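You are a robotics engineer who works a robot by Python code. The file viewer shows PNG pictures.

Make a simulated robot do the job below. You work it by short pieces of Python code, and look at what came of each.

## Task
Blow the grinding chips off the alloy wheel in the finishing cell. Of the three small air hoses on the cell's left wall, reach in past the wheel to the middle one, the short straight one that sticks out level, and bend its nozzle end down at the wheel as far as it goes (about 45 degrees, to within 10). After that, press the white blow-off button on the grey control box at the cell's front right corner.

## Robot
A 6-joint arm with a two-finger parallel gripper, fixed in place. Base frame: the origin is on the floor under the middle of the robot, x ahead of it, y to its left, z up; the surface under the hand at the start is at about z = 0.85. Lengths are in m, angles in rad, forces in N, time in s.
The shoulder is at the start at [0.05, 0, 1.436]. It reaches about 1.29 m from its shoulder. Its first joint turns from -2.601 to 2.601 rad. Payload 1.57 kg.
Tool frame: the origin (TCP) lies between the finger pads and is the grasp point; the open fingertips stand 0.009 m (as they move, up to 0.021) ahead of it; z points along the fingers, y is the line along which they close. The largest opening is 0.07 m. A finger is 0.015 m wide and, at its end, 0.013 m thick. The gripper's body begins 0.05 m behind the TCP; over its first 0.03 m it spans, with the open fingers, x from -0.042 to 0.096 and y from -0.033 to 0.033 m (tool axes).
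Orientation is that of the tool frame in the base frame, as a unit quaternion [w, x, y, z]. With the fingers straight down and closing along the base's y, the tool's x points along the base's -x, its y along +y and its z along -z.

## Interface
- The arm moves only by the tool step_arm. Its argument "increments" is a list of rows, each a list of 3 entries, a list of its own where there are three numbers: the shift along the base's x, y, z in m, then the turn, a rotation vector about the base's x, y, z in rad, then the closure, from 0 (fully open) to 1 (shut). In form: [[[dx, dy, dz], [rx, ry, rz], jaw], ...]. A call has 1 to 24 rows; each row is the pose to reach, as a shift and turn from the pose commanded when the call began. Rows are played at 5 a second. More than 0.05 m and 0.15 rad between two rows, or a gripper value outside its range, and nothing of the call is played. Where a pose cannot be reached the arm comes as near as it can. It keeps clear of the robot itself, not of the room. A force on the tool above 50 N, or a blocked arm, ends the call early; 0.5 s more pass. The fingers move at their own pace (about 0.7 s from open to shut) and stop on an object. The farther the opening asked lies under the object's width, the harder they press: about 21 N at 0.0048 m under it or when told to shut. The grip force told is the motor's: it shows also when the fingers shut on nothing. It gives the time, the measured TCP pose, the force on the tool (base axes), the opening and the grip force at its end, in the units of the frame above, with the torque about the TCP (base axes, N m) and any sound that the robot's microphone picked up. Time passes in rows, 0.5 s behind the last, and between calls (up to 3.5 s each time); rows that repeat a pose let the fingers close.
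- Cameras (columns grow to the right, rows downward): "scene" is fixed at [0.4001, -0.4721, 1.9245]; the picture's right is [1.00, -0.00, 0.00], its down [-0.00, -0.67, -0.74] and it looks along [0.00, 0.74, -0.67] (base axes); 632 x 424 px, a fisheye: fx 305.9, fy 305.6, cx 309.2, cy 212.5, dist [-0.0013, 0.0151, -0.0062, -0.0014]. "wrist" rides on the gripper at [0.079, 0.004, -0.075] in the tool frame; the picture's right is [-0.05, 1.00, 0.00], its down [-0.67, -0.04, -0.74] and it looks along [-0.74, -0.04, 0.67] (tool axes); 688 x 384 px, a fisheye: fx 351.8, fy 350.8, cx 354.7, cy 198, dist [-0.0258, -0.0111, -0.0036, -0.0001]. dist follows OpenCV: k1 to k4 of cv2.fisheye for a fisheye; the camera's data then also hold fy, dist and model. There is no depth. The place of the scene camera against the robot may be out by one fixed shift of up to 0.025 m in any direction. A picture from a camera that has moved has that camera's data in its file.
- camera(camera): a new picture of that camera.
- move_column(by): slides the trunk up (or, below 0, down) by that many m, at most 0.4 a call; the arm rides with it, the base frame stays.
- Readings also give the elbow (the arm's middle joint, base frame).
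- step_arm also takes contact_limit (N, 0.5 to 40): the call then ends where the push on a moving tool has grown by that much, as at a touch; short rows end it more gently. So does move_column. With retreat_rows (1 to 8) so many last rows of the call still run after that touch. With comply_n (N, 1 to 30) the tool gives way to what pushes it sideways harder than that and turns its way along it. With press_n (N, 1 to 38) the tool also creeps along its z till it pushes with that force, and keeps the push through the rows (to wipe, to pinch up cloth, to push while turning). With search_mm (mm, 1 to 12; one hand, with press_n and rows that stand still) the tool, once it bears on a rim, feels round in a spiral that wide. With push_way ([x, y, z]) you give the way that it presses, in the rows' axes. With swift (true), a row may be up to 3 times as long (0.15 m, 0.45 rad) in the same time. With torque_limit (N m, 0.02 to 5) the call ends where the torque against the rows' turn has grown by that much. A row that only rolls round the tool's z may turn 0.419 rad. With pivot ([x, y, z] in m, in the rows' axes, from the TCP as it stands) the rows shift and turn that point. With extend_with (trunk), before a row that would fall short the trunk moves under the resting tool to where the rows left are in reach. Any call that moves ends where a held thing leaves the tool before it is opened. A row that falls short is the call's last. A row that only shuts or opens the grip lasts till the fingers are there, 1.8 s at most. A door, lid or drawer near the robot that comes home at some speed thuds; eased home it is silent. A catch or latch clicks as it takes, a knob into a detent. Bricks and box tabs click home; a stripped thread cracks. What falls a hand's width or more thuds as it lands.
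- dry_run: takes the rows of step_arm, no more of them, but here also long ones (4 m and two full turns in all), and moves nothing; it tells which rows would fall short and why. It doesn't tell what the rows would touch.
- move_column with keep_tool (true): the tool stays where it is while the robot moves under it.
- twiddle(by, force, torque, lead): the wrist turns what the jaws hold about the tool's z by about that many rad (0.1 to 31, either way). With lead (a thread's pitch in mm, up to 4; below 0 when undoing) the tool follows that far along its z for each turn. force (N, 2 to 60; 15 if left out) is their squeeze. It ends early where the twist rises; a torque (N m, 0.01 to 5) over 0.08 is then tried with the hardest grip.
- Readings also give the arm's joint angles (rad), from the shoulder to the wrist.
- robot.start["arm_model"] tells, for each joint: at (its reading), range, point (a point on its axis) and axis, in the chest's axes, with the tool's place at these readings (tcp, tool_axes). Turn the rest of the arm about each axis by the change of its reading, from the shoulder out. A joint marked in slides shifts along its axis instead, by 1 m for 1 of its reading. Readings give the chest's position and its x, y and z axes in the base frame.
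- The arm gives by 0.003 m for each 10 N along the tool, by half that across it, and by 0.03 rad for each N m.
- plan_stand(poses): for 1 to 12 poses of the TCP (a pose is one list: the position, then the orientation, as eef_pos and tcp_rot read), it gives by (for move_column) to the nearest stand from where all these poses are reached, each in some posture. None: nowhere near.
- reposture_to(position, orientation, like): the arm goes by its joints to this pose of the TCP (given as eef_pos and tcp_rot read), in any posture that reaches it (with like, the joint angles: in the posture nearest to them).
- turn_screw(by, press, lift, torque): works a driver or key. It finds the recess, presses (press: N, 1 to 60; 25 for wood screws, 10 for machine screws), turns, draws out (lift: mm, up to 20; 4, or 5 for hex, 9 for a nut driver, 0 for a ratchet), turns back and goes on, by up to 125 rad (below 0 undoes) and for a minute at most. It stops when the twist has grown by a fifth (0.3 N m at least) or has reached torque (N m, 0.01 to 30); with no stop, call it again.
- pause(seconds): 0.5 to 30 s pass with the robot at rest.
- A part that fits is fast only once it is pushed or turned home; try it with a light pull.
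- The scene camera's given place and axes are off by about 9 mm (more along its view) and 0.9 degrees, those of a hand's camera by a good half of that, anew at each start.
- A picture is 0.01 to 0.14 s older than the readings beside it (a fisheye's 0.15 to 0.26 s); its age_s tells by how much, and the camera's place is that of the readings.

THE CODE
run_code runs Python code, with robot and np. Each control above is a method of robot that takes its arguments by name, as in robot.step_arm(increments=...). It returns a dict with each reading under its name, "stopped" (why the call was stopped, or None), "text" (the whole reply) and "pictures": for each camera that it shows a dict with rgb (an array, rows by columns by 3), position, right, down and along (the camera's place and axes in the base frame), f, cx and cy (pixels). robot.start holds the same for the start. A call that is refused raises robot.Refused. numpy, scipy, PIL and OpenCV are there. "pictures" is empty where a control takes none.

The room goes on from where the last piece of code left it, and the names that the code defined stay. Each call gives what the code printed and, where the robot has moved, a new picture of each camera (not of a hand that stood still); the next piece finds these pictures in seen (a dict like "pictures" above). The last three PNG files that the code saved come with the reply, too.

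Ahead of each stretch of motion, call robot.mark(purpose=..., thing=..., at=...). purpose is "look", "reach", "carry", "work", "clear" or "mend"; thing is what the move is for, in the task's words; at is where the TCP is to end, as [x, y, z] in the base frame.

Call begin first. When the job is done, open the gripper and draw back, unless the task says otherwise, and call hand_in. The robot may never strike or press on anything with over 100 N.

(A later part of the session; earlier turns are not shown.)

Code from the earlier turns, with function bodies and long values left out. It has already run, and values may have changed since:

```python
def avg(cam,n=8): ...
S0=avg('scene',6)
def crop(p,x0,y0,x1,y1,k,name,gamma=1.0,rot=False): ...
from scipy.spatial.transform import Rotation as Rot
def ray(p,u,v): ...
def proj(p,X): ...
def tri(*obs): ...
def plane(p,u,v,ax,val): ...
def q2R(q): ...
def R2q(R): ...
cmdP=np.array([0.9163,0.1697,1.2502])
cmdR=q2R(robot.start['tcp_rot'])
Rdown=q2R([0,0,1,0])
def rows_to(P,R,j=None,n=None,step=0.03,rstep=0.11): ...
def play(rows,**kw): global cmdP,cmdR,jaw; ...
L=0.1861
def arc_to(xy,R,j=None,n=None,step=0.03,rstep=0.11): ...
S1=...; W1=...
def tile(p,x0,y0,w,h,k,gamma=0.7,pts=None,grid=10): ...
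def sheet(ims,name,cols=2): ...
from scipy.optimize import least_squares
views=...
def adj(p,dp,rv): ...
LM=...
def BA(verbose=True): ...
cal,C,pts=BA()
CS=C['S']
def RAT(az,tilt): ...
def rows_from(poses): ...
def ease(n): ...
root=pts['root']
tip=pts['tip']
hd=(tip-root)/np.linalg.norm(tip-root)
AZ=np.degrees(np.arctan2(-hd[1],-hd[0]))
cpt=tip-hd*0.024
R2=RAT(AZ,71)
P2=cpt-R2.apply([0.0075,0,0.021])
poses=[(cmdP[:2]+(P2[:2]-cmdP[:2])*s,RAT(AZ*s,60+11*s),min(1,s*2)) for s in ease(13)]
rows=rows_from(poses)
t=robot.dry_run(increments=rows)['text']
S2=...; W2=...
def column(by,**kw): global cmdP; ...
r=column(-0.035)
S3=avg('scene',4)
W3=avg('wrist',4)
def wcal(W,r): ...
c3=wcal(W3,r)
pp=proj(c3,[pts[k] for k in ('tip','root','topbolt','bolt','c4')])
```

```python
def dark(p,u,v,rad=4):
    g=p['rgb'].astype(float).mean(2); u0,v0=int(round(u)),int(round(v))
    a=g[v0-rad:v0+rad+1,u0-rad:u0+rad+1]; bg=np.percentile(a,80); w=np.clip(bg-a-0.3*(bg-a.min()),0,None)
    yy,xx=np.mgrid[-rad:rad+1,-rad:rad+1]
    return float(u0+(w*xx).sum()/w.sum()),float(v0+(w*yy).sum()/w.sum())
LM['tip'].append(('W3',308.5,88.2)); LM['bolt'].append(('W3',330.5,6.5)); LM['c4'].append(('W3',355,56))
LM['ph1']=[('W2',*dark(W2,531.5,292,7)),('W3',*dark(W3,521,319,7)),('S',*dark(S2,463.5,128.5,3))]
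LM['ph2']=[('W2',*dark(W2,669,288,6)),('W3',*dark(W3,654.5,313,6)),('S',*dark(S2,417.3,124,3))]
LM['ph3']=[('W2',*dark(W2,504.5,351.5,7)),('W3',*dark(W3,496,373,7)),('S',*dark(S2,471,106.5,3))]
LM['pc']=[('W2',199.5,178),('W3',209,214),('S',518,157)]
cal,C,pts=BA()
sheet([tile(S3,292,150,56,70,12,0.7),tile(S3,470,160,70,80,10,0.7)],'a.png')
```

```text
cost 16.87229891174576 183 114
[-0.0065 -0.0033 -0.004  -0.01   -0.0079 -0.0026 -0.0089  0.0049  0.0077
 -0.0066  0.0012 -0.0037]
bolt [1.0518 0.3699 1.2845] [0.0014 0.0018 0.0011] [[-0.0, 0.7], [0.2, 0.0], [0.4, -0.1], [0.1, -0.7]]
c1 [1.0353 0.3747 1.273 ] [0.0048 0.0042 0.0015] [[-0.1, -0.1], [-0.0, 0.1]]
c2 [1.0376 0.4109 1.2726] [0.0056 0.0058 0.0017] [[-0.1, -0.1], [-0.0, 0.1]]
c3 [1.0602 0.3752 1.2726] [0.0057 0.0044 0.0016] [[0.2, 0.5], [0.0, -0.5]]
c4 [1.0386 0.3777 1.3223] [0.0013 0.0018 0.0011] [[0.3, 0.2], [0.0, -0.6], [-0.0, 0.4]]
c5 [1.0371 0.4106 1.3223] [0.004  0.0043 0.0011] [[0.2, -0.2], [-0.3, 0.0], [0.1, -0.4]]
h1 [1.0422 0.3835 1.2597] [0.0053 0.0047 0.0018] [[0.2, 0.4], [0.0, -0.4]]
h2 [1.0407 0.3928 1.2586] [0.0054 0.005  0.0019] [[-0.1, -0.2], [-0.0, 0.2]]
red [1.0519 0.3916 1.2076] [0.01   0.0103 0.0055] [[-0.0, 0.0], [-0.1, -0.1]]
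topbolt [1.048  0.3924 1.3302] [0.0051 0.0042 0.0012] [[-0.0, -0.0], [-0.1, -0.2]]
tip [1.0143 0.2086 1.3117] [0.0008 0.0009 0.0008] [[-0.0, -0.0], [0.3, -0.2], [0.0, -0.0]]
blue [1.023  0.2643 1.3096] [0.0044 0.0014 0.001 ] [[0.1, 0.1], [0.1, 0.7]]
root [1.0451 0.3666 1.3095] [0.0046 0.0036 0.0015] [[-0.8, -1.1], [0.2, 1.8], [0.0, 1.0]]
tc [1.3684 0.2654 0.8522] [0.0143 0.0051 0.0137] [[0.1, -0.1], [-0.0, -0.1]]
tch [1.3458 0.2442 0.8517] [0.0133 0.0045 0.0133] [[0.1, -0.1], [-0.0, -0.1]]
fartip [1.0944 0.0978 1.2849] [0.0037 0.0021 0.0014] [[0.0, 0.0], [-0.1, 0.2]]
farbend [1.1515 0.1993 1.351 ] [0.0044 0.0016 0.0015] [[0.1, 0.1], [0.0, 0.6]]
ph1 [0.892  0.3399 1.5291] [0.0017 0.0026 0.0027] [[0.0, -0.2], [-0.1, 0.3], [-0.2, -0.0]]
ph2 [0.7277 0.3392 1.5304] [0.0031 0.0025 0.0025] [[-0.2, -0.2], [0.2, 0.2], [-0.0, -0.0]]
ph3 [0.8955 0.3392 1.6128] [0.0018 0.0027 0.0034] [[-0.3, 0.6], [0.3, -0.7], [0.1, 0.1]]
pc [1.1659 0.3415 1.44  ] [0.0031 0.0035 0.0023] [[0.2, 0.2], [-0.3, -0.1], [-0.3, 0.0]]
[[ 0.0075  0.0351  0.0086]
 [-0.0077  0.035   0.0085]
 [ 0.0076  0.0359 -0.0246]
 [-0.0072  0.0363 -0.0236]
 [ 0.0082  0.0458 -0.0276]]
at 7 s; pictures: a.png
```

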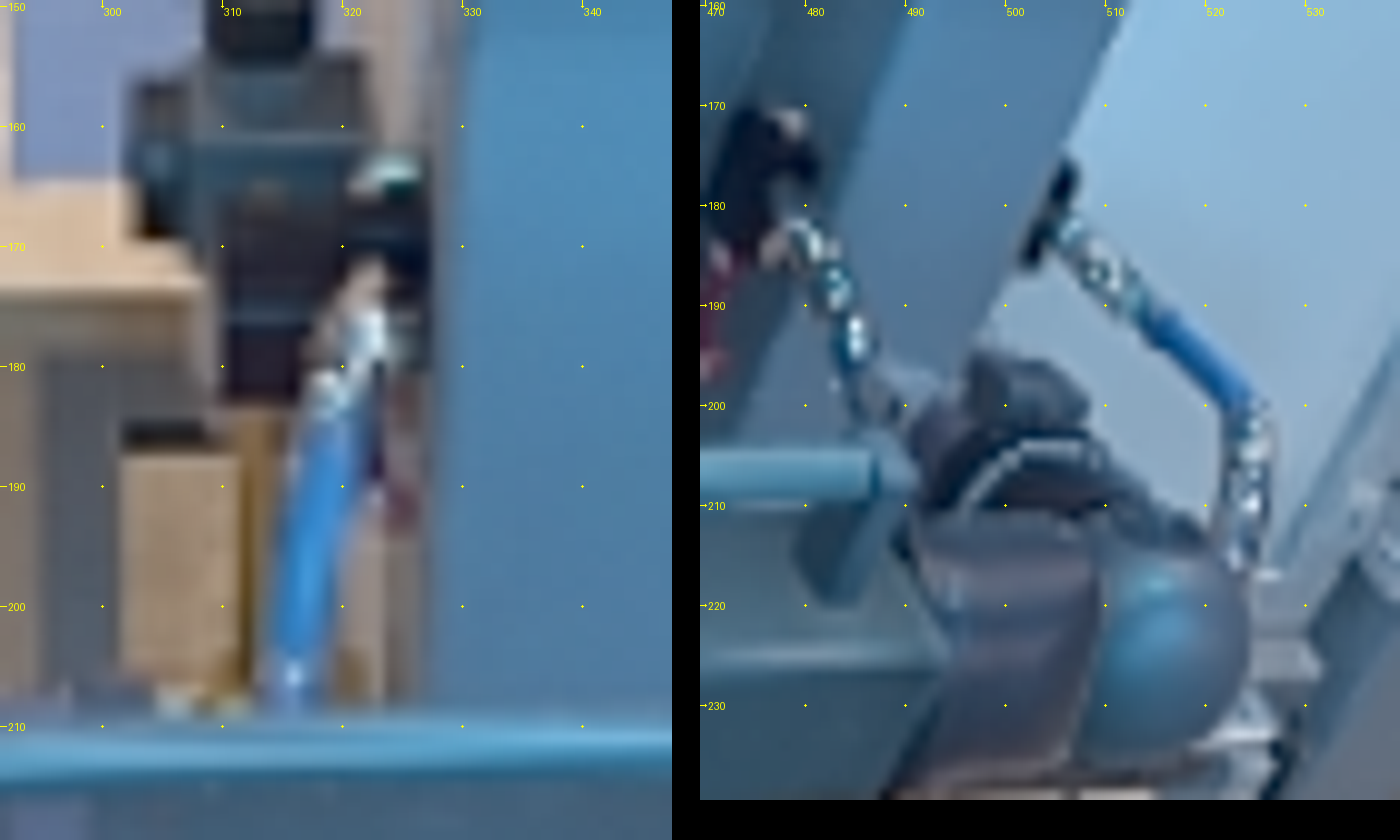

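```python
from scipy.optimize import brentq
WZ=cmdP[2]-L*cmdR.apply([0,0,1])[2]; print('WZ',WZ)
piv=np.array([1.048,0.374,1.3095]); tip0=pts['tip'].copy(); hd=(tip0-piv)/np.linalg.norm(tip0-piv); HL=np.linalg.norm(tip0-piv); print(HL)
axis=np.array([1.0,0,0])
off=cmdP-np.array(r['eef_pos']); print('cmd-meas',off); off[2]=0
def push_pose(a,back=0.023):
    Rh=Rot.from_rotvec(axis*np.radians(a)); h=Rh.apply(hd); n=np.array([0,0,1.])-h*h[2]; n/=np.linalg.norm(n)
    def tc(phi): 
        R=RAT(AZ,phi); return piv+h*(HL-back)+n*(0.008+0.0075*abs(R.apply([1,0,0])@n))
    phi=brentq(lambda f: tc(f)[2]-(WZ-(L+0.021)*np.cos(np.radians(f))),0,90)
    R=RAT(AZ,phi); return tc(phi)-R.apply([0,0,0.021])+off,R,phi
for a in (-2,0,10,20,30,40,45,50,54): 
    P,R,phi=push_pose(a); print(a,P,round(phi,1),P-R.apply([0,0,L]))
poses=[(push_pose(a)[0],push_pose(a)[1],1.0) for a in [-1.5]+list(np.arange(0,24.1,2))]
rows=rows_from(poses); t=robot.dry_run(increments=rows)['text']; print(t)
if 'every row' in t:
    robot.mark(purpose='work',thing='nozzle end of the middle air hose',at=list(push_pose(45)[0]))
    r=play(rows,contact_limit=15)
    S4=avg('scene',4); W4=avg('wrist',4); c4=wcal(W4,r)
    pp=proj(c4,[piv+Rot.from_rotvec(axis*np.radians(a)).apply(hd)*HL for a in (20,22,24,26)])
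    tile(W4,250,0,170,230,4,0.6,pp).save('a.png')
    tile(S4,460,160,80,90,10,0.7).save('b.png')
```

```text
WZ 1.4012996278003724
0.1687839177570132
cmd-meas [ 0.002  -0.0001  0.0008]
-2 [1.0172 0.2125 1.3386] 70.3 [0.9832 0.0406 1.4013]
0 [1.0171 0.212  1.334 ] 68.8 [0.9835 0.0418 1.4013]
10 [1.0169 0.2128 1.3105] 60.8 [0.9854 0.0534 1.4013]
20 [1.0169 0.2189 1.2868] 52.0 [0.9884 0.0751 1.4013]
30 [1.0171 0.2308 1.2638] 42.4 [0.9927 0.1078 1.4013]
40 [1.0173 0.247  1.2438] 32.2 [0.9981 0.1498 1.4013]
45 [1.0172 0.2555 1.2358] 27.2 [1.0006 0.172  1.4013]
50 [1.0169 0.265  1.2284] 21.7 [1.0035 0.1976 1.4013]
54 [1.0166 0.2734 1.2228] 16.4 [1.0064 0.2218 1.4013]
every row is in reach
clock: 9.6
eef_pos: [1.0163, 0.2109, 1.3031]
tcp_rot: [0.374, -0.555, 0.675, 0.311]
contact_force: [0.1, -3.5, 2.5]
wrist_torque: [0.01, 0.01, -0.01]
width: 0.0001
gripper_force: 17.5
joint angles: [-0.059, 0.0, 0.206, 0.253, 1.0, -1.36, -1.433]
elbow: [0.8871, 0.0512, 1.4007]
joints allow a turn about the tool's z of: [4.363, -1.571]
trunk travel left (down, up): [-0.896, 0.074]
chest position: [0.0001, -0.0001, 1.4001]
chest axes: [[1.0, 0.0, 0.0003], [0.0, 1.0, 0.0002], [-0.0003, -0.0002, 1.0]]
stopped in row 11: the force on the tool changed by as much as was asked; the commanded pose now lies on the row's line, as far along as the tool got
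at 10 s; pictures: scene, wrist, a.png, b.png
```

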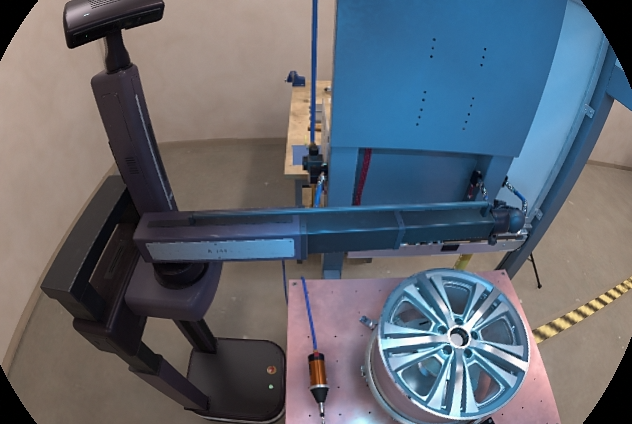

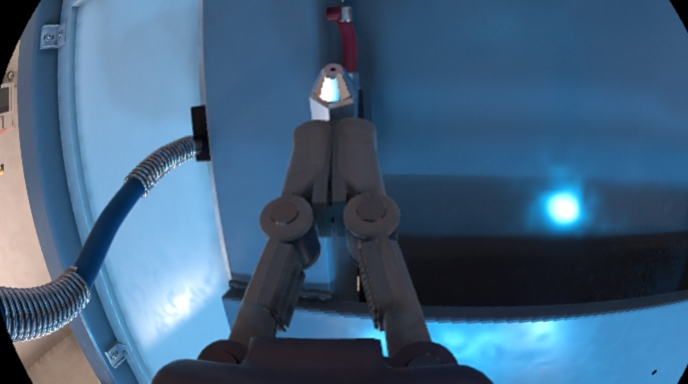

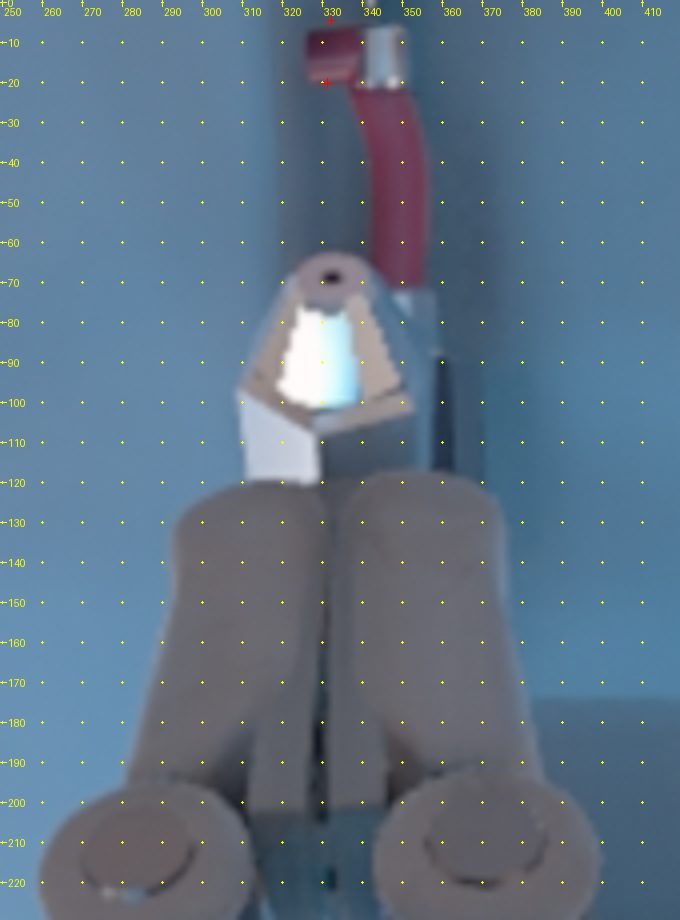

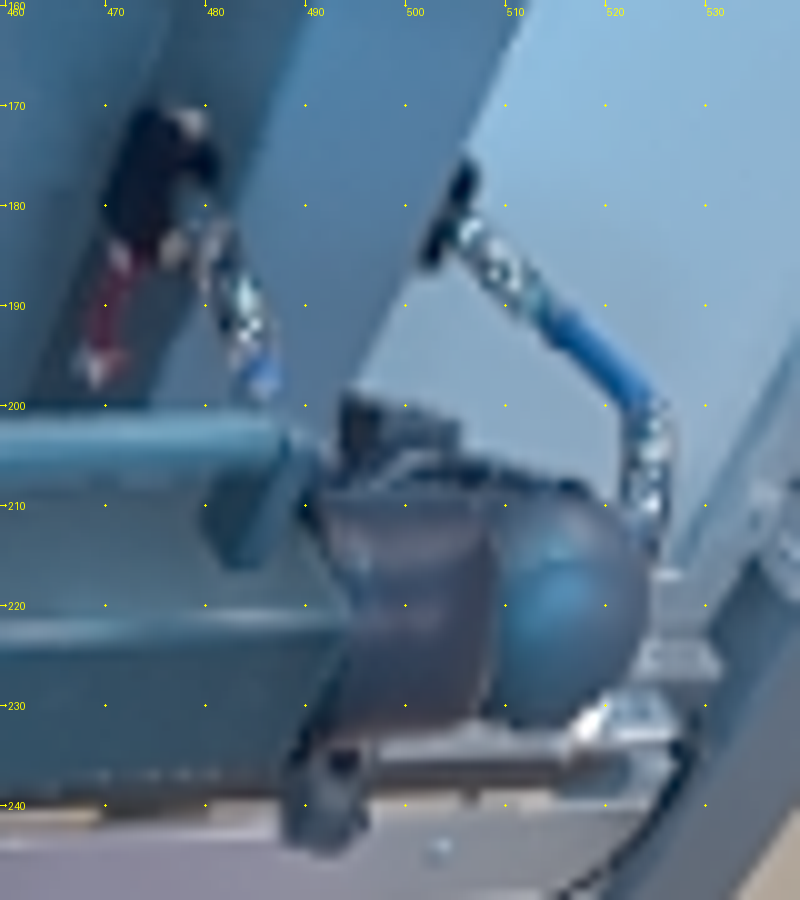

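```python
print('W1 along hose')
def on_hose_plane(cam,u,v):
    o,d=ray(cam,u,v); n=np.cross(hd,[0,0,1]); return o+d*((tip0-o)@n)/(d@n)
for u,v in ((329.5,81.5),(346,77),(349,77),(385,76),(403,76),(429,75),(437,75),(460,75.5),(480,76),(500,77),(560,83),(570,85)):
    X=on_hose_plane(C['W1'],u,v); print(u,X,round((tip0-X)@hd,4))
def at_back(cam,u,v,b):
    o,d=ray(cam,u,v); return o+d*(((tip0-hd*b)-o)@hd)/(d@hd)
M=np.array([tip0]+[at_back(C['W3'],u,v,0.0105) for u,v in ((306.5,109.5),(280.5,92),(335.8,100))]); print(M-tip0)
obs=np.array([(332.3,69),(328,107.5),(308.5,98),(353.5,102)])
def bend(X,d,a,az):
    p=tip0-hd*d; return p+Rot.from_rotvec(np.radians(a)*np.array([np.cos(np.radians(az)),np.sin(np.radians(az)),0])).apply(X-p)
s=least_squares(lambda x:(proj(c4,bend(M,*x))-obs).ravel(),[0.07,25,-5],x_scale=[0.01,3,3]); print(s.x,s.fun)
for d in (0.05,0.06,0.07,0.08,0.09,0.1,0.12,0.14,0.168):
    s=least_squares(lambda x:(proj(c4,bend(M,d,*x))-obs).ravel(),[25,-5]); 
    print(d,s.x,np.round(s.fun,1),bend(tip0,d,*s.x),proj(C['S'],bend(pts['blue'],d,*s.x)))
print('finger corner',np.array(r['eef_pos'])+q2R(r['tcp_rot']).apply([0.0075,0,0.021]), proj(c4,np.array(r['eef_pos'])+q2R(r['tcp_rot']).apply([0.0075,0,0.021])))
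sheet([tile(S1,466,166,30,45,16,0.7),tile(S3,466,166,30,45,16,0.7),tile(S4,466,166,30,45,16,0.7)],'a.png',3)
crop(W1,420,45,600,110,8,'b.png',0.7)
```

```text
W1 along hose
329.5 [1.0143 0.2087 1.3117] 0.0
346 [1.016  0.2172 1.3097] 0.0088
349 [1.0163 0.2187 1.3098] 0.0103
385 [1.0202 0.2377 1.3098] 0.0297
403 [1.0222 0.2476 1.3099] 0.0398
429 [1.0252 0.2625 1.3093] 0.055
437 [1.0262 0.2673 1.3092] 0.0599
460 [1.0291 0.2816 1.3091] 0.0744
480 [1.0318 0.2948 1.3088] 0.088
500 [1.0347 0.3091 1.3087] 0.1025
560 [1.0452 0.3604 1.3088] 0.1549
570 [1.0473 0.3707 1.3093] 0.1654
[[ 0.      0.      0.    ]
 [ 0.0047  0.0099  0.0078]
 [ 0.011   0.0085  0.0024]
 [-0.0032  0.0114  0.0057]]
[ 0.0516 58.1469 -8.833 ] [ 1.9998 -1.7521 -1.6808 -0.3173 -0.0026  0.748  -2.0651  1.2613]
0.05 [61.2121 -9.2181] [ 2.  -1.5 -1.6 -0.7  0.2  1.2 -2.2  1.1] [1.0183 0.2336 1.2675] [[485.138  195.7154]]
0.06 [46.4343 -6.9319] [ 1.8 -2.  -2.   1.  -0.9 -1.2 -1.7  1.9] [1.0164 0.2265 1.2681] [[483.9964 196.7992]]
0.07 [37.9977 -4.8715] [ 1.7 -1.3 -2.2  1.6 -1.6 -2.8 -1.4  2.1] [1.0155 0.2228 1.2687] [[483.2809 197.7645]]
0.08 [32.3734 -2.901 ] [ 1.6 -0.5 -2.4  1.8 -2.1 -3.9 -1.2  2.1] [1.0149 0.2204 1.2691] [[482.7884 198.551 ]]
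0.09 [28.3218 -0.9782] [ 1.5  0.3 -2.5  1.8 -2.5 -4.7 -1.1  2. ] [1.0144 0.2187 1.2695] [[482.4285 199.1898]]
0.1 [25.258   0.9144] [ 1.4  1.  -2.6  1.8 -2.7 -5.4 -1.   1.9] [1.0141 0.2174 1.2699] [[482.1541 199.7145]]
0.12 [20.9384  4.6278] [ 1.3  2.2 -2.8  1.7 -3.2 -6.4 -0.9  1.7] [1.0137 0.2157 1.2704] [[481.7639 200.5203]]
0.14 [18.06    8.2516] [ 1.2  3.2 -2.9  1.5 -3.5 -7.  -0.9  1.6] [1.0134 0.2145 1.2707] [[481.5002 201.1072]]
0.168 [15.3796 13.1527] [ 1.1  4.2 -3.1  1.3 -3.8 -7.7 -0.9  1.4] [1.0131 0.2134 1.2711] [[481.2488 201.7017]]
finger corner [1.0189 0.2246 1.2857] [[327.6729 123.7889]]
at 10 s; pictures: a.png, b.png
```

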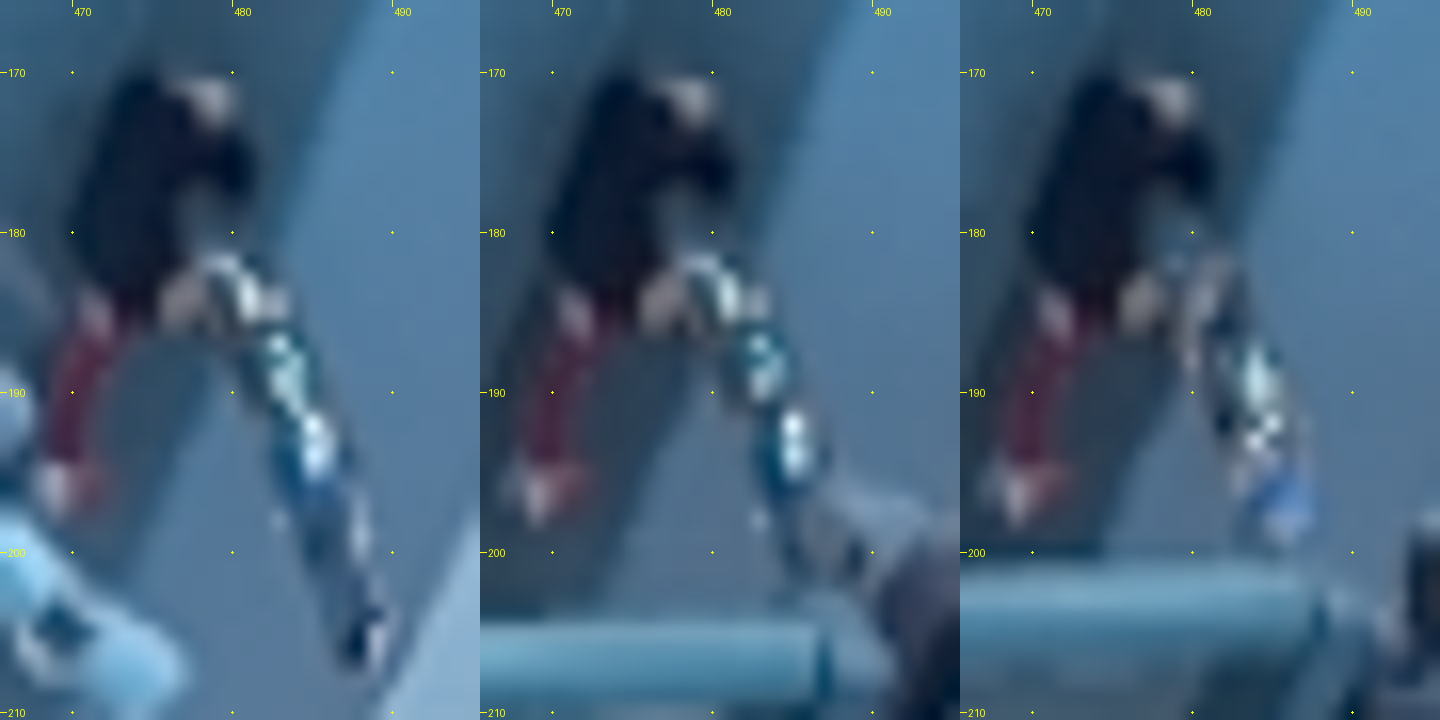

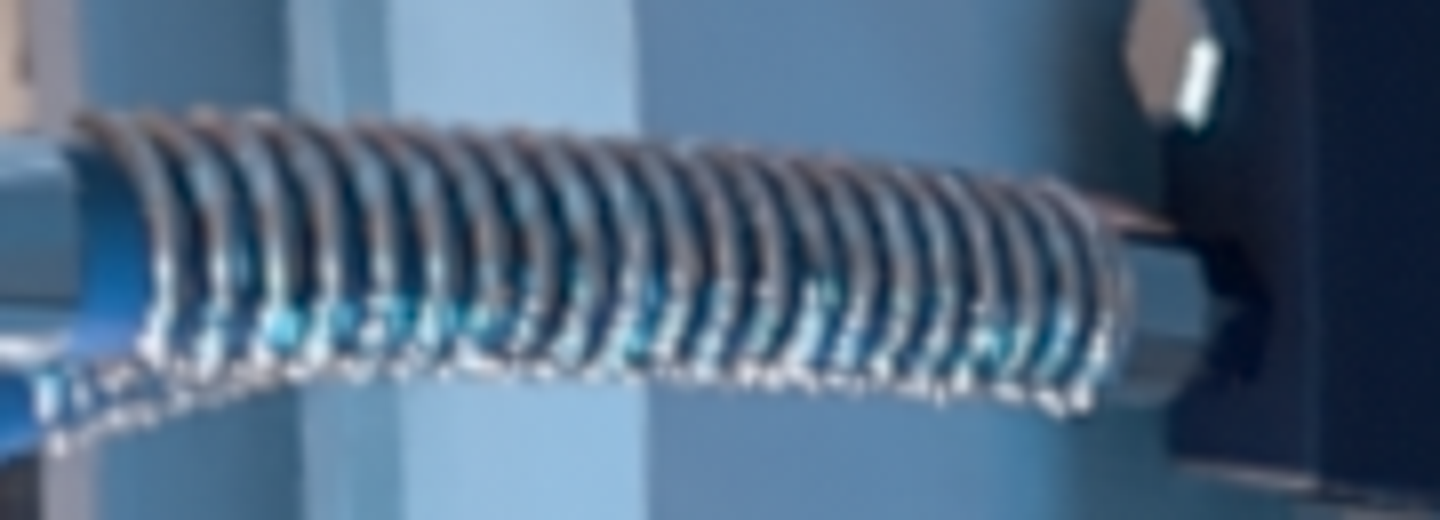

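```python
def cur_at():
    z=cmdR.apply([0,0,1]); return np.degrees(np.arctan2(z[1],z[0])),np.degrees(np.arccos(-z[2]))
az0,t0=cur_at(); print(az0,t0)
def bez(P,s):
    P=[np.array(p,float) for p in P]
    while len(P)>1: P=[a+(b-a)*s for a,b in zip(P[:-1],P[1:])]
    return P[0]
ctrl=[[cmdP[0],cmdP[1],az0,t0],[cmdP[0]-0.004,cmdP[1]-0.025,az0,t0+10],[0.97,0.18,45,t0+6],[0.92,0.17,0,55]]
poses=[]
for s in ease(17):
    q=bez(ctrl,s); poses.append((q[:2],RAT(q[2],q[3]),1.0))
rows=rows_from(poses); t=robot.dry_run(increments=rows)['text']; print(t)
if 'every row' in t:
    robot.mark(purpose='clear',thing='middle air hose',at=list(cmdP+rows[-1][0]))
    r=play(rows)
    S5=avg('scene',4); W5=avg('wrist',4); c5=wcal(W5,r)
    views['W5']=(W5,np.array(r['eef_pos']),q2R(r['tcp_rot']))
    pp=proj(c5,[bend(tip0,0.06,a,-11) for a in (0,35,45,55)]+[pts['blue'],pts['root'],pts['bolt']])
    tile(W5,380,30,270,180,5,0.7,pp).save('a.png')
    sheet([tile(S1,466,166,30,50,16,0.7),tile(S5,466,166,30,50,16,0.7)],'b.png',2)
```

```text
79.1730460881539 58.20222100040987
every row is in reach
clock: 13.4
eef_pos: [0.9212, 0.1711, 1.2941]
tcp_rot: [0.461, 0.002, 0.887, -0.001]
contact_force: [0.2, 0.3, -0.6]
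wrist_torque: [0.01, 0.01, 0.01]
width: 0.0001
gripper_force: 17.8
joint angles: [-0.236, 0.0, 0.106, 0.152, -0.323, -0.651, 0.4]
elbow: [0.6696, 0.1502, 1.402]
joints allow a turn about the tool's z of: [2.618, -3.316]
trunk travel left (down, up): [-0.896, 0.074]
chest position: [0.0004, -0.0001, 1.4002]
chest axes: [[1.0, 0.0, 0.0], [0.0, 1.0, 0.0001], [0.0, -0.0001, 1.0]]
at 13 s; pictures: scene, wrist, a.png, b.png
```

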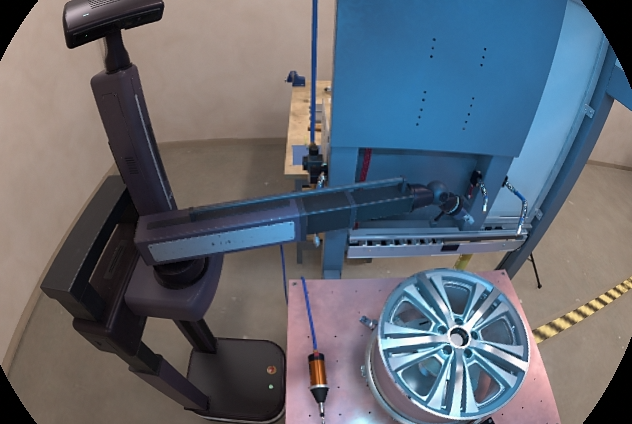

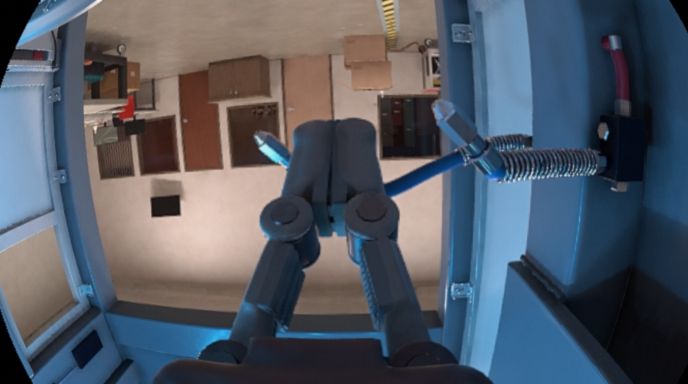

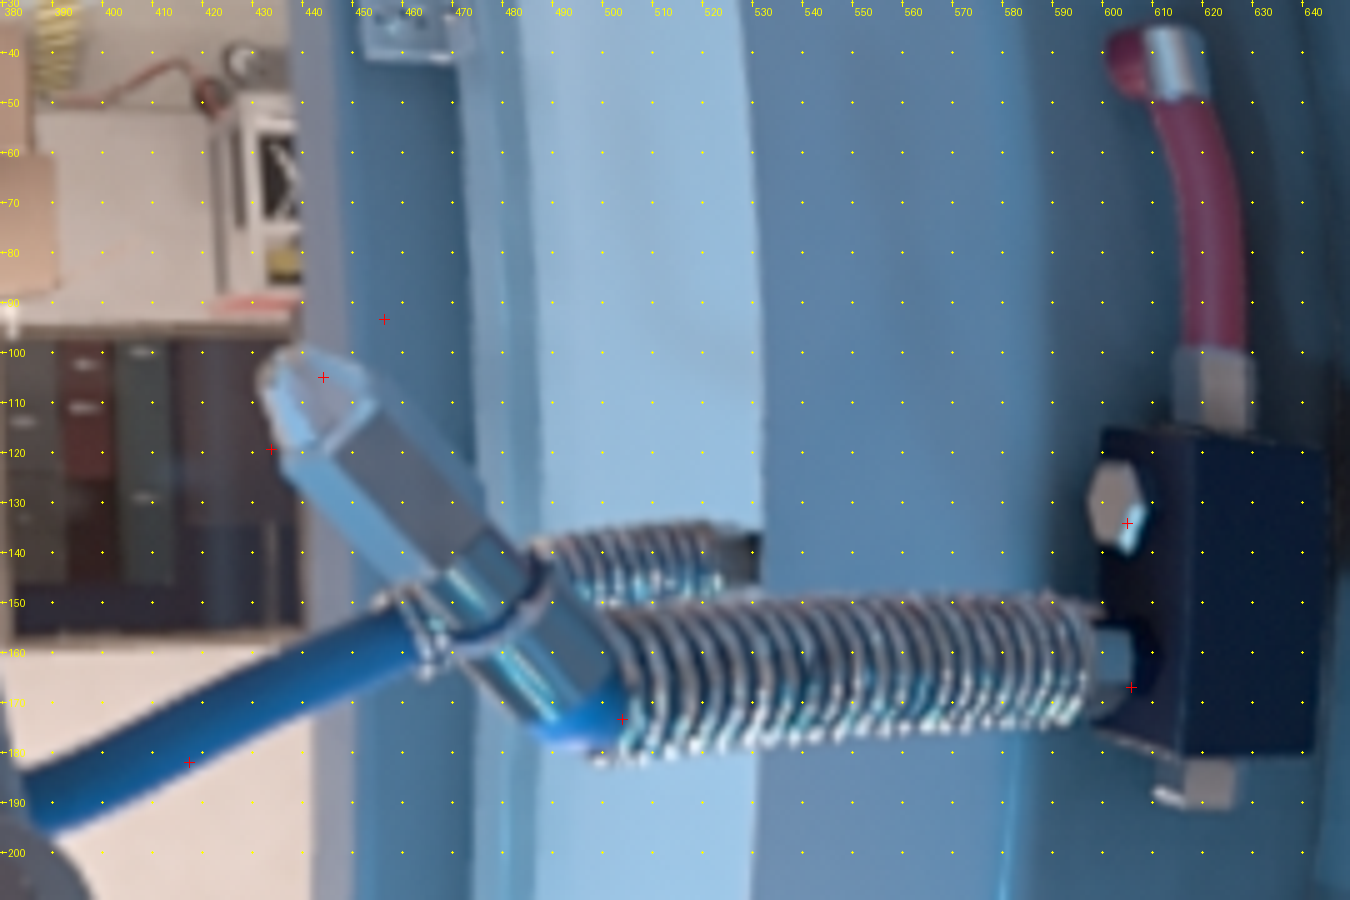

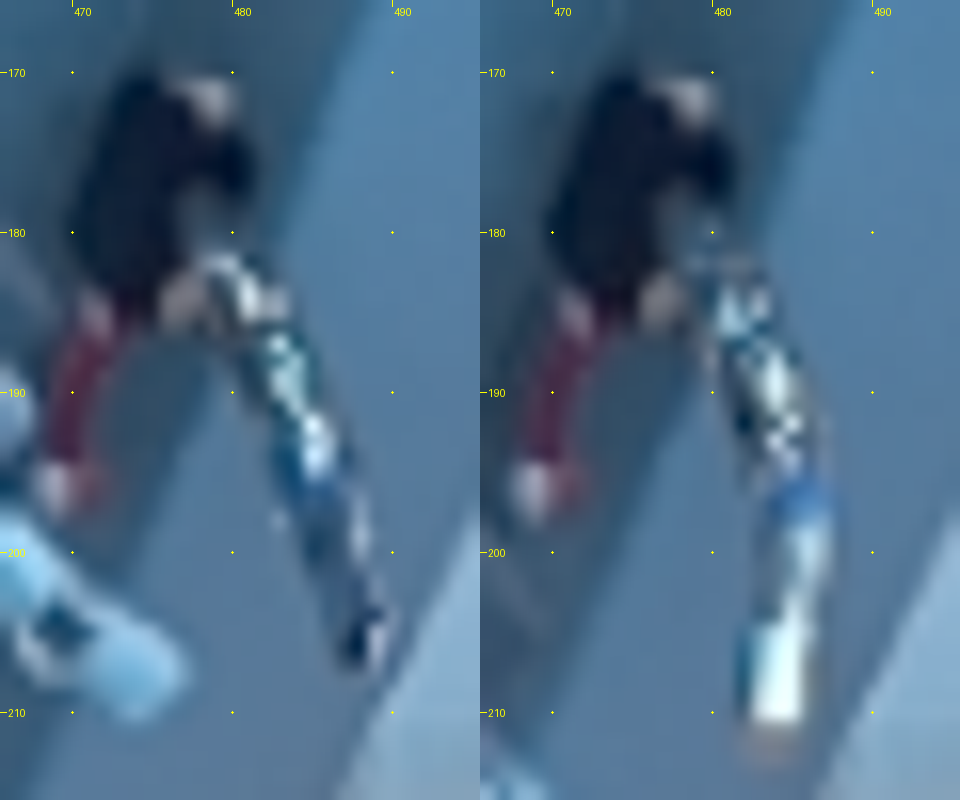

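```python
LM['bolt'].append(('W5',602,130.3)); LM['c1'].append(('W5',617,115.5)); LM['c3'].append(('W5',599.5,115.3)); LM['c4'].append(('W5',615,181.3)); LM['c5'].append(('W5',642,180.5)); LM['c2'].append(('W5',645,120.5))
LM['pc'].append(('W5',508.5,262)); LM['fartip'].append(('W5',254.5,134))
LM['tip2']=[('W5',435,102.5),('S',483.2,212.3)]
LM['blue2']=[('W5',496.5,167.5),('S',485,196.7)]
LM['hex2']=[('W5',467,140),('S',484.3,204.5)]
cal,C,pts=BA()
d=pts['tip2']-pts['blue2']; print('nozzle dir',d/np.linalg.norm(d),np.linalg.norm(d),'down deg',np.degrees(np.arcsin(-d[2]/np.linalg.norm(d))))
d=pts['blue2']-pts['root']; print('base dir',d/np.linalg.norm(d)); d=pts['blue']-pts['root']; print('base dir before',d/np.linalg.norm(d))
d=pts['tip']-pts['blue']; print('nozzle before',d/np.linalg.norm(d),np.linalg.norm(d))
CS=C['S']
print('wheel',[plane(CS,u,v,2,1.11) for u,v in ((459,337),(378,335),(529,350),(445,268),(465,419))])
print('table front left',plane(CS,288,280,2,0.85),plane(CS,286,423,2,0.85),'grinder',plane(CS,318,370,2,0.88))
print('hub',tri((CS,459,337),(C['W0'],5,63)))
print('right rear post', ray(C['W0'],124,232),plane(C['W0'],124,232,0,1.6), 'left',plane(C['W1'],427,200,0,1.6))
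```

```text
cost 25.07851954171727 217 129
[-0.0081 -0.005  -0.0031 -0.0093 -0.0075 -0.0042 -0.0088  0.0052  0.0073
 -0.0059  0.0003 -0.001 ]
bolt [1.0519 0.3693 1.2845] [0.0013 0.0016 0.001 ] [[0.2, 0.4], [0.2, -0.1], [0.3, -0.2], [0.1, -0.8], [-0.4, 0.3]]
c1 [1.0408 0.3782 1.2718] [0.0037 0.0032 0.0012] [[-1.0, -0.1], [0.2, -0.1], [0.4, 0.3]]
c2 [1.0377 0.4103 1.2728] [0.0037 0.0039 0.0012] [[0.3, -0.2], [0.0, 0.2], [-0.6, -0.1]]
c3 [1.0624 0.3758 1.2724] [0.004  0.0032 0.0012] [[-0.1, 0.6], [-0.1, -0.5], [0.4, 0.0]]
c4 [1.0388 0.3768 1.3224] [0.0013 0.0016 0.001 ] [[0.2, 0.2], [-0.3, -0.7], [-0.0, 0.5], [0.5, -0.1]]
c5 [1.0383 0.4108 1.3224] [0.0032 0.0035 0.0011] [[0.2, -0.1], [-0.2, -0.1], [0.1, -0.5], [-0.1, 0.1]]
h1 [1.0437 0.3839 1.2595] [0.0052 0.0045 0.0018] [[0.2, 0.3], [0.0, -0.3]]
h2 [1.0424 0.3934 1.2584] [0.0053 0.0049 0.0019] [[-0.1, -0.2], [-0.0, 0.2]]
red [1.0521 0.3906 1.2079] [0.01   0.0103 0.0055] [[-0.0, 0.0], [-0.1, -0.1]]
topbolt [1.0485 0.392  1.3304] [0.0052 0.0042 0.0012] [[-0.1, -0.0], [-0.2, -0.2]]
tip [1.0141 0.2079 1.3115] [0.0008 0.0009 0.0008] [[-0.0, -0.0], [0.1, -0.3], [0.0, -0.0]]
blue [1.0236 0.2638 1.3096] [0.0044 0.0013 0.001 ] [[0.1, 0.1], [0.1, 0.7]]
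root [1.0459 0.3664 1.3096] [0.0045 0.0035 0.0015] [[-0.8, -1.1], [0.2, 1.8], [0.0, 0.9]]
tc [1.3681 0.2632 0.8531] [0.0139 0.0048 0.0131] [[0.2, -0.2], [-0.0, -0.1]]
tch [1.3456 0.2422 0.8525] [0.0129 0.0043 0.0126] [[0.2, -0.2], [-0.0, -0.1]]
fartip [1.0951 0.0957 1.2845] [0.0034 0.0018 0.0012] [[-0.4, 0.2], [0.1, 0.4], [0.5, -0.1]]
farbend [1.152  0.198  1.3511] [0.0043 0.0015 0.0015] [[0.1, 0.1], [0.0, 0.6]]
ph1 [0.8925 0.3394 1.5295] [0.0016 0.0025 0.0027] [[0.0, -0.2], [-0.1, 0.3], [-0.2, -0.0]]
ph2 [0.7282 0.3391 1.5311] [0.003  0.0024 0.0025] [[-0.1, -0.2], [0.2, 0.2], [0.1, -0.1]]
ph3 [0.8962 0.3387 1.6133] [0.0017 0.0025 0.0034] [[-0.3, 0.6], [0.4, -0.7], [0.1, 0.1]]
pc [1.1666 0.3409 1.4398] [0.0026 0.0023 0.0021] [[0.1, 0.1], [-0.3, -0.3], [-0.5, 0.0], [-0.1, 0.4]]
tip2 [1.0161 0.2225 1.2698] [0.0044 0.0015 0.0011] [[0.0, 0.0], [0.1, 0.4]]
blue2 [1.0269 0.2634 1.309 ] [0.004  0.002  0.0012] [[0.0, 0.0], [0.1, 0.2]]
hex2 [1.0206 0.2419 1.2914] [0.0042 0.0017 0.0011] [[0.0, 0.0], [0.0, 0.0]]
[[ 0.0074  0.0352  0.0083]
 [-0.0077  0.0351  0.0082]
 [ 0.0076  0.0359 -0.025 ]
 [-0.0072  0.0363 -0.024 ]
 [ 0.0082  0.0458 -0.0281]]
nozzle dir [-0.1878 -0.7095 -0.6792] 0.05765673077877368 down deg 42.7804605557958
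base dir [-0.1813 -0.9834 -0.006 ]
base dir before [-0.2123 -0.9772 -0.0004]
nozzle before [-0.1686 -0.9851  0.0344] 0.056750074131148555
wheel [array([ 0.8506, -0.1547,  1.11  ]), array([ 0.5978, -0.1215,  1.11  ]), array([ 1.096 , -0.2444,  1.11  ]), array([0.877 , 0.1099, 1.11  ]), array([ 0.8099, -0.4058,  1.11  ])]
table front left [0.3155 0.2557 0.85  ] [ 0.3255 -0.3339  0.85  ] grinder [ 0.432  -0.1484  0.88  ]
hub (array([ 0.8603, -0.1533,  1.1057]), [0.0065, 0.0065])
right rear post (array([0.8454, 0.1787, 1.3173]), array([ 0.6097, -0.6478, -0.4568])) [ 1.6   -0.623  0.752] left [1.6    0.3644 1.5777]
at 13 s; pictures: none, as the robot has not moved
```

```python
def wc_now(): return cmdP-cmdR.apply([0,0,L])
def rows_wc(ctrl,n,j=1.0):
    poses=[]
    for s in ease(n):
        q=bez(ctrl,s); R=RAT(q[2],q[3]); poses.append((q[:2]+R.apply([0,0,L])[:2],R,j))
    return rows_from(poses)
w=wc_now(); az0,t0=cur_at()
rows=rows_wc([[w[0],w[1],az0,t0],[0.55,-0.07,-85,46]],15)
t=robot.dry_run(increments=rows)['text']; print(t)
if 'every row' in t:
    robot.mark(purpose='reach',thing='white blow-off button on the grey control box',at=list(cmdP+rows[-1][0]))
    r=play(rows)
    S6=avg('scene',2); W6=avg('wrist',4); c6=wcal(W6,r)
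    views['W6']=(W6,np.array(r['eef_pos']),q2R(r['tcp_rot']))
    crop(W6,0,0,688,384,2,'w.png',0.8,True)
```

```text
every row is in reach
clock: 16.9
eef_pos: [0.5618, -0.2009, 1.2714]
tcp_rot: [0.287, 0.624, 0.678, -0.263]
contact_force: [0.0, -0.7, 0.2]
wrist_torque: [0.01, 0.02, -0.02]
width: 0.0001
gripper_force: 17.2
joint angles: [0.136, 0.0, 0.002, 0.023, -0.789, -1.41, 1.417]
elbow: [0.4522, -0.0575, 1.4018]
joints allow a turn about the tool's z of: [1.571, -4.363]
trunk travel left (down, up): [-0.896, 0.074]
chest position: [0.0003, 0.0002, 1.4002]
chest axes: [[1.0, 0.0, 0.0001], [0.0, 1.0, -0.0001], [-0.0001, 0.0001, 1.0]]
at 17 s; pictures: scene, wrist, w.png
```

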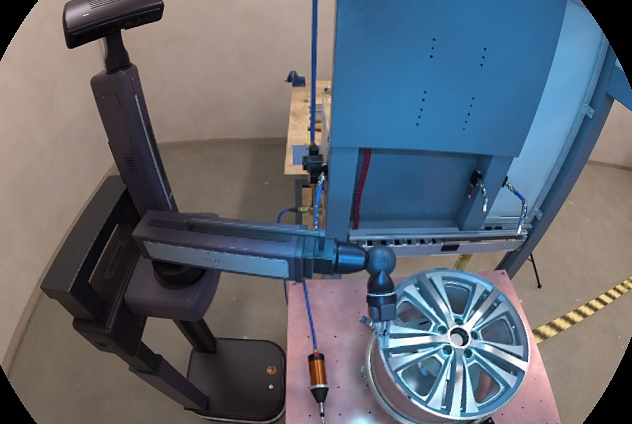

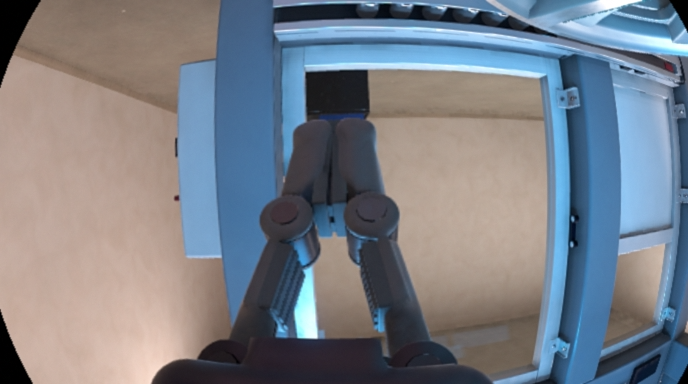

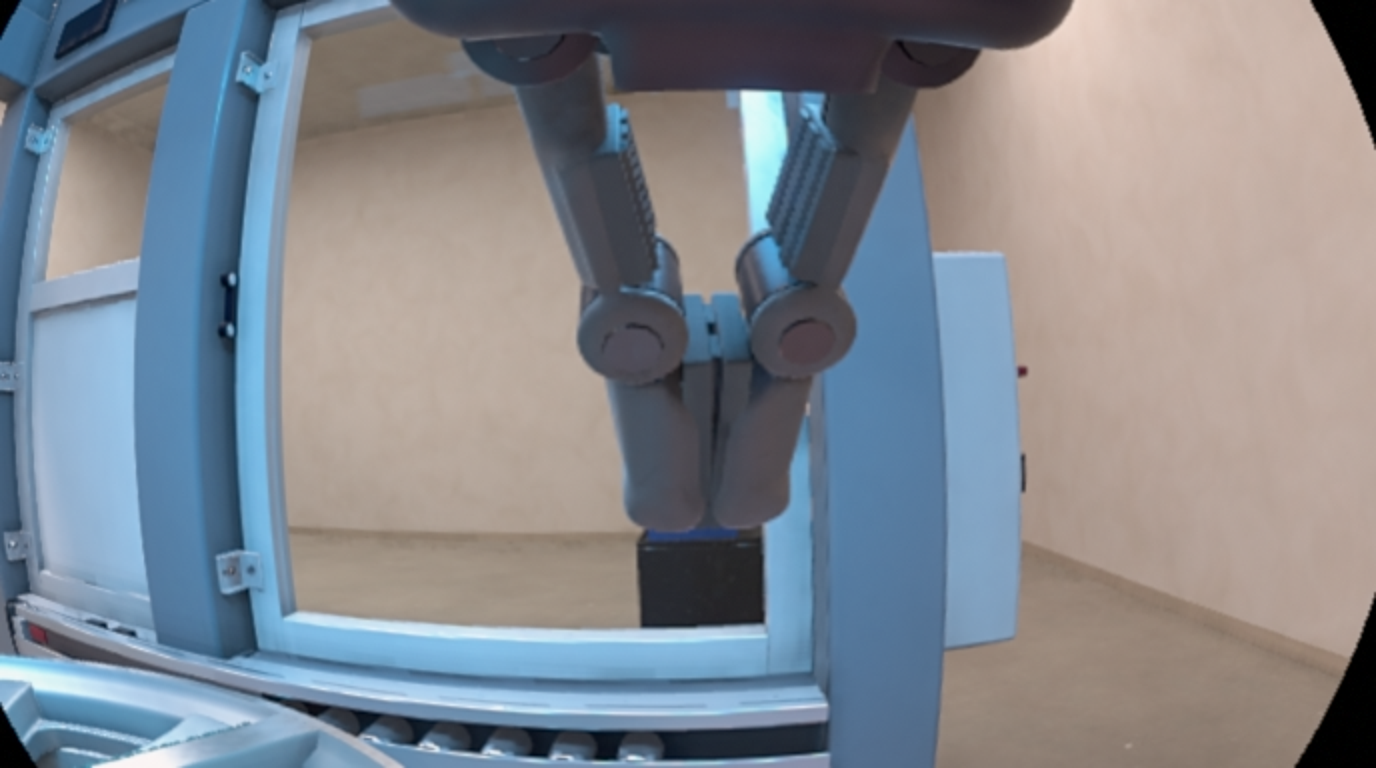

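```python
tile(W6,150,40,150,240,4,0.8).save('a.png')
print(c6['position'])
print('left front post edges',[plane(CS,u,v,1,0.36) for u,v in ((330.5,150),(358,150),(323,270),(340,270))])
print('left mid post edges',[plane(CS,u,v,1,0.36) for u,v in ((492,156),(513,157))])
print('right post front edge',[plane(c6,u,v,0,0.472) for u,v in ((217,60),(215,160),(221,257))])
print('right post rear edge',[plane(c6,u,v,0,0.572) for u,v in ((273,60),(275,160))])
print('mid post',[plane(c6,580,160,0,1.065),plane(c6,620,160,0,1.165)])
for n,(u,v) in dict(top=(186,257),bot=(181,65),red=(176,198),blk=(176,147)).items():
    print(n,[plane(c6,u,v,1,y) for y in (-0.62,-0.66,-0.70,-0.74,-0.78)])
```

```text
[ 0.5626 -0.1037  1.2686]
left front post edges [array([0.4691, 0.36  , 1.4143]), array([0.5576, 0.36  , 1.4162]), array([0.4696, 0.36  , 0.7799]), array([0.5485, 0.36  , 0.7786])]
left mid post edges [array([1.0619, 0.36  , 1.4223]), array([1.1621, 0.36  , 1.4266])]
right post front edge [array([ 0.472 , -0.3605,  1.1726]), array([ 0.472 , -0.3572,  1.2529]), array([ 0.472 , -0.3545,  1.3263])]
right post rear edge [array([ 0.572 , -0.0497,  1.2876]), array([ 0.572 , -0.0494,  1.2713])]
mid post [array([ 1.065 , -0.6967,  1.2531]), array([ 1.165 , -0.662 ,  1.2528])]
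top [array([ 0.3137, -0.62  ,  1.3872]), array([ 0.2944, -0.66  ,  1.3964]), array([ 0.2751, -0.7   ,  1.4055]), array([ 0.2558, -0.74  ,  1.4147]), array([ 0.2365, -0.78  ,  1.4239])]
bot [array([ 0.3154, -0.62  ,  1.0743]), array([ 0.2962, -0.66  ,  1.0592]), array([ 0.277 , -0.7   ,  1.0442]), array([ 0.2579, -0.74  ,  1.0291]), array([ 0.2387, -0.78  ,  1.0141])]
red [array([ 0.3058, -0.62  ,  1.2916]), array([ 0.2859, -0.66  ,  1.2933]), array([ 0.266 , -0.7   ,  1.2951]), array([ 0.2461, -0.74  ,  1.2969]), array([ 0.2262, -0.78  ,  1.2987])]
blk [array([ 0.3098, -0.62  ,  1.2107]), array([ 0.2902, -0.66  ,  1.2062]), array([ 0.2707, -0.7   ,  1.2018]), array([ 0.2511, -0.74  ,  1.1973]), array([ 0.2315, -0.78  ,  1.1928])]
at 17 s; pictures: a.png
```

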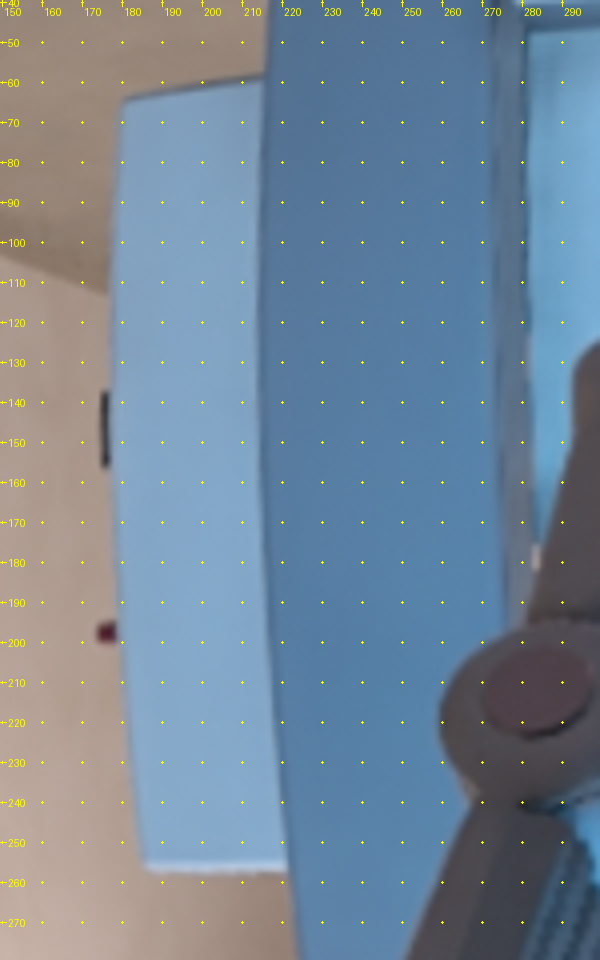

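```python
sheet([tile(W6,600,40,88,344,3,0.8),tile(W5,10,30,100,354,3,0.8),tile(W6,540,40,88,344,3,0.8)],'a.png',3)
for n,a,b in (('br low',(680,111),(54.5,94)),('br mid',(685,196),(59.5,176)),('br top',(668,314),(85,291)),('red',(670,67),(37,55)),('plate',(646,369),(88,348))):
    print(n,tri((c6,*a),(C['W5'],*b)))
# long rails give the wall's run; the post's foot on them gives its place
for z in (1.04,1.05,1.06,1.07):
    print(z,[plane(c6,u,v,2,z) for u,v in ((274,31),(400,26),(540,41),(680,77))])
```

```text
br low (array([ 1.52  , -0.6821,  1.1031]), [0.0032, 0.0032])
br mid (array([ 1.5126, -0.6758,  1.3431]), [0.0037, 0.0037])
br top (array([ 1.5165, -0.6871,  1.7016]), [0.0018, 0.0018])
red (array([ 1.3813, -0.6076,  1.0129]), [0.003, 0.003])
plate (array([ 1.3987, -0.6404,  1.8332]), [0.0017, 0.0017])
1.04 [array([ 0.475 , -0.6118,  1.04  ]), array([ 0.6698, -0.6091,  1.04  ]), array([ 0.9297, -0.6136,  1.04  ]), array([ 1.4068, -0.5924,  1.04  ])]
1.05 [array([ 0.4788, -0.5896,  1.05  ]), array([ 0.6651, -0.587 ,  1.05  ]), array([ 0.9136, -0.5913,  1.05  ]), array([ 1.3699, -0.5711,  1.05  ])]
1.06 [array([ 0.4826, -0.5674,  1.06  ]), array([ 0.6604, -0.5648,  1.06  ]), array([ 0.8976, -0.569 ,  1.06  ]), array([ 1.3329, -0.5497,  1.06  ])]
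1.07 [array([ 0.4865, -0.5451,  1.07  ]), array([ 0.6557, -0.5427,  1.07  ]), array([ 0.8815, -0.5467,  1.07  ]), array([ 1.296 , -0.5283,  1.07  ])]
at 17 s; pictures: a.png
```

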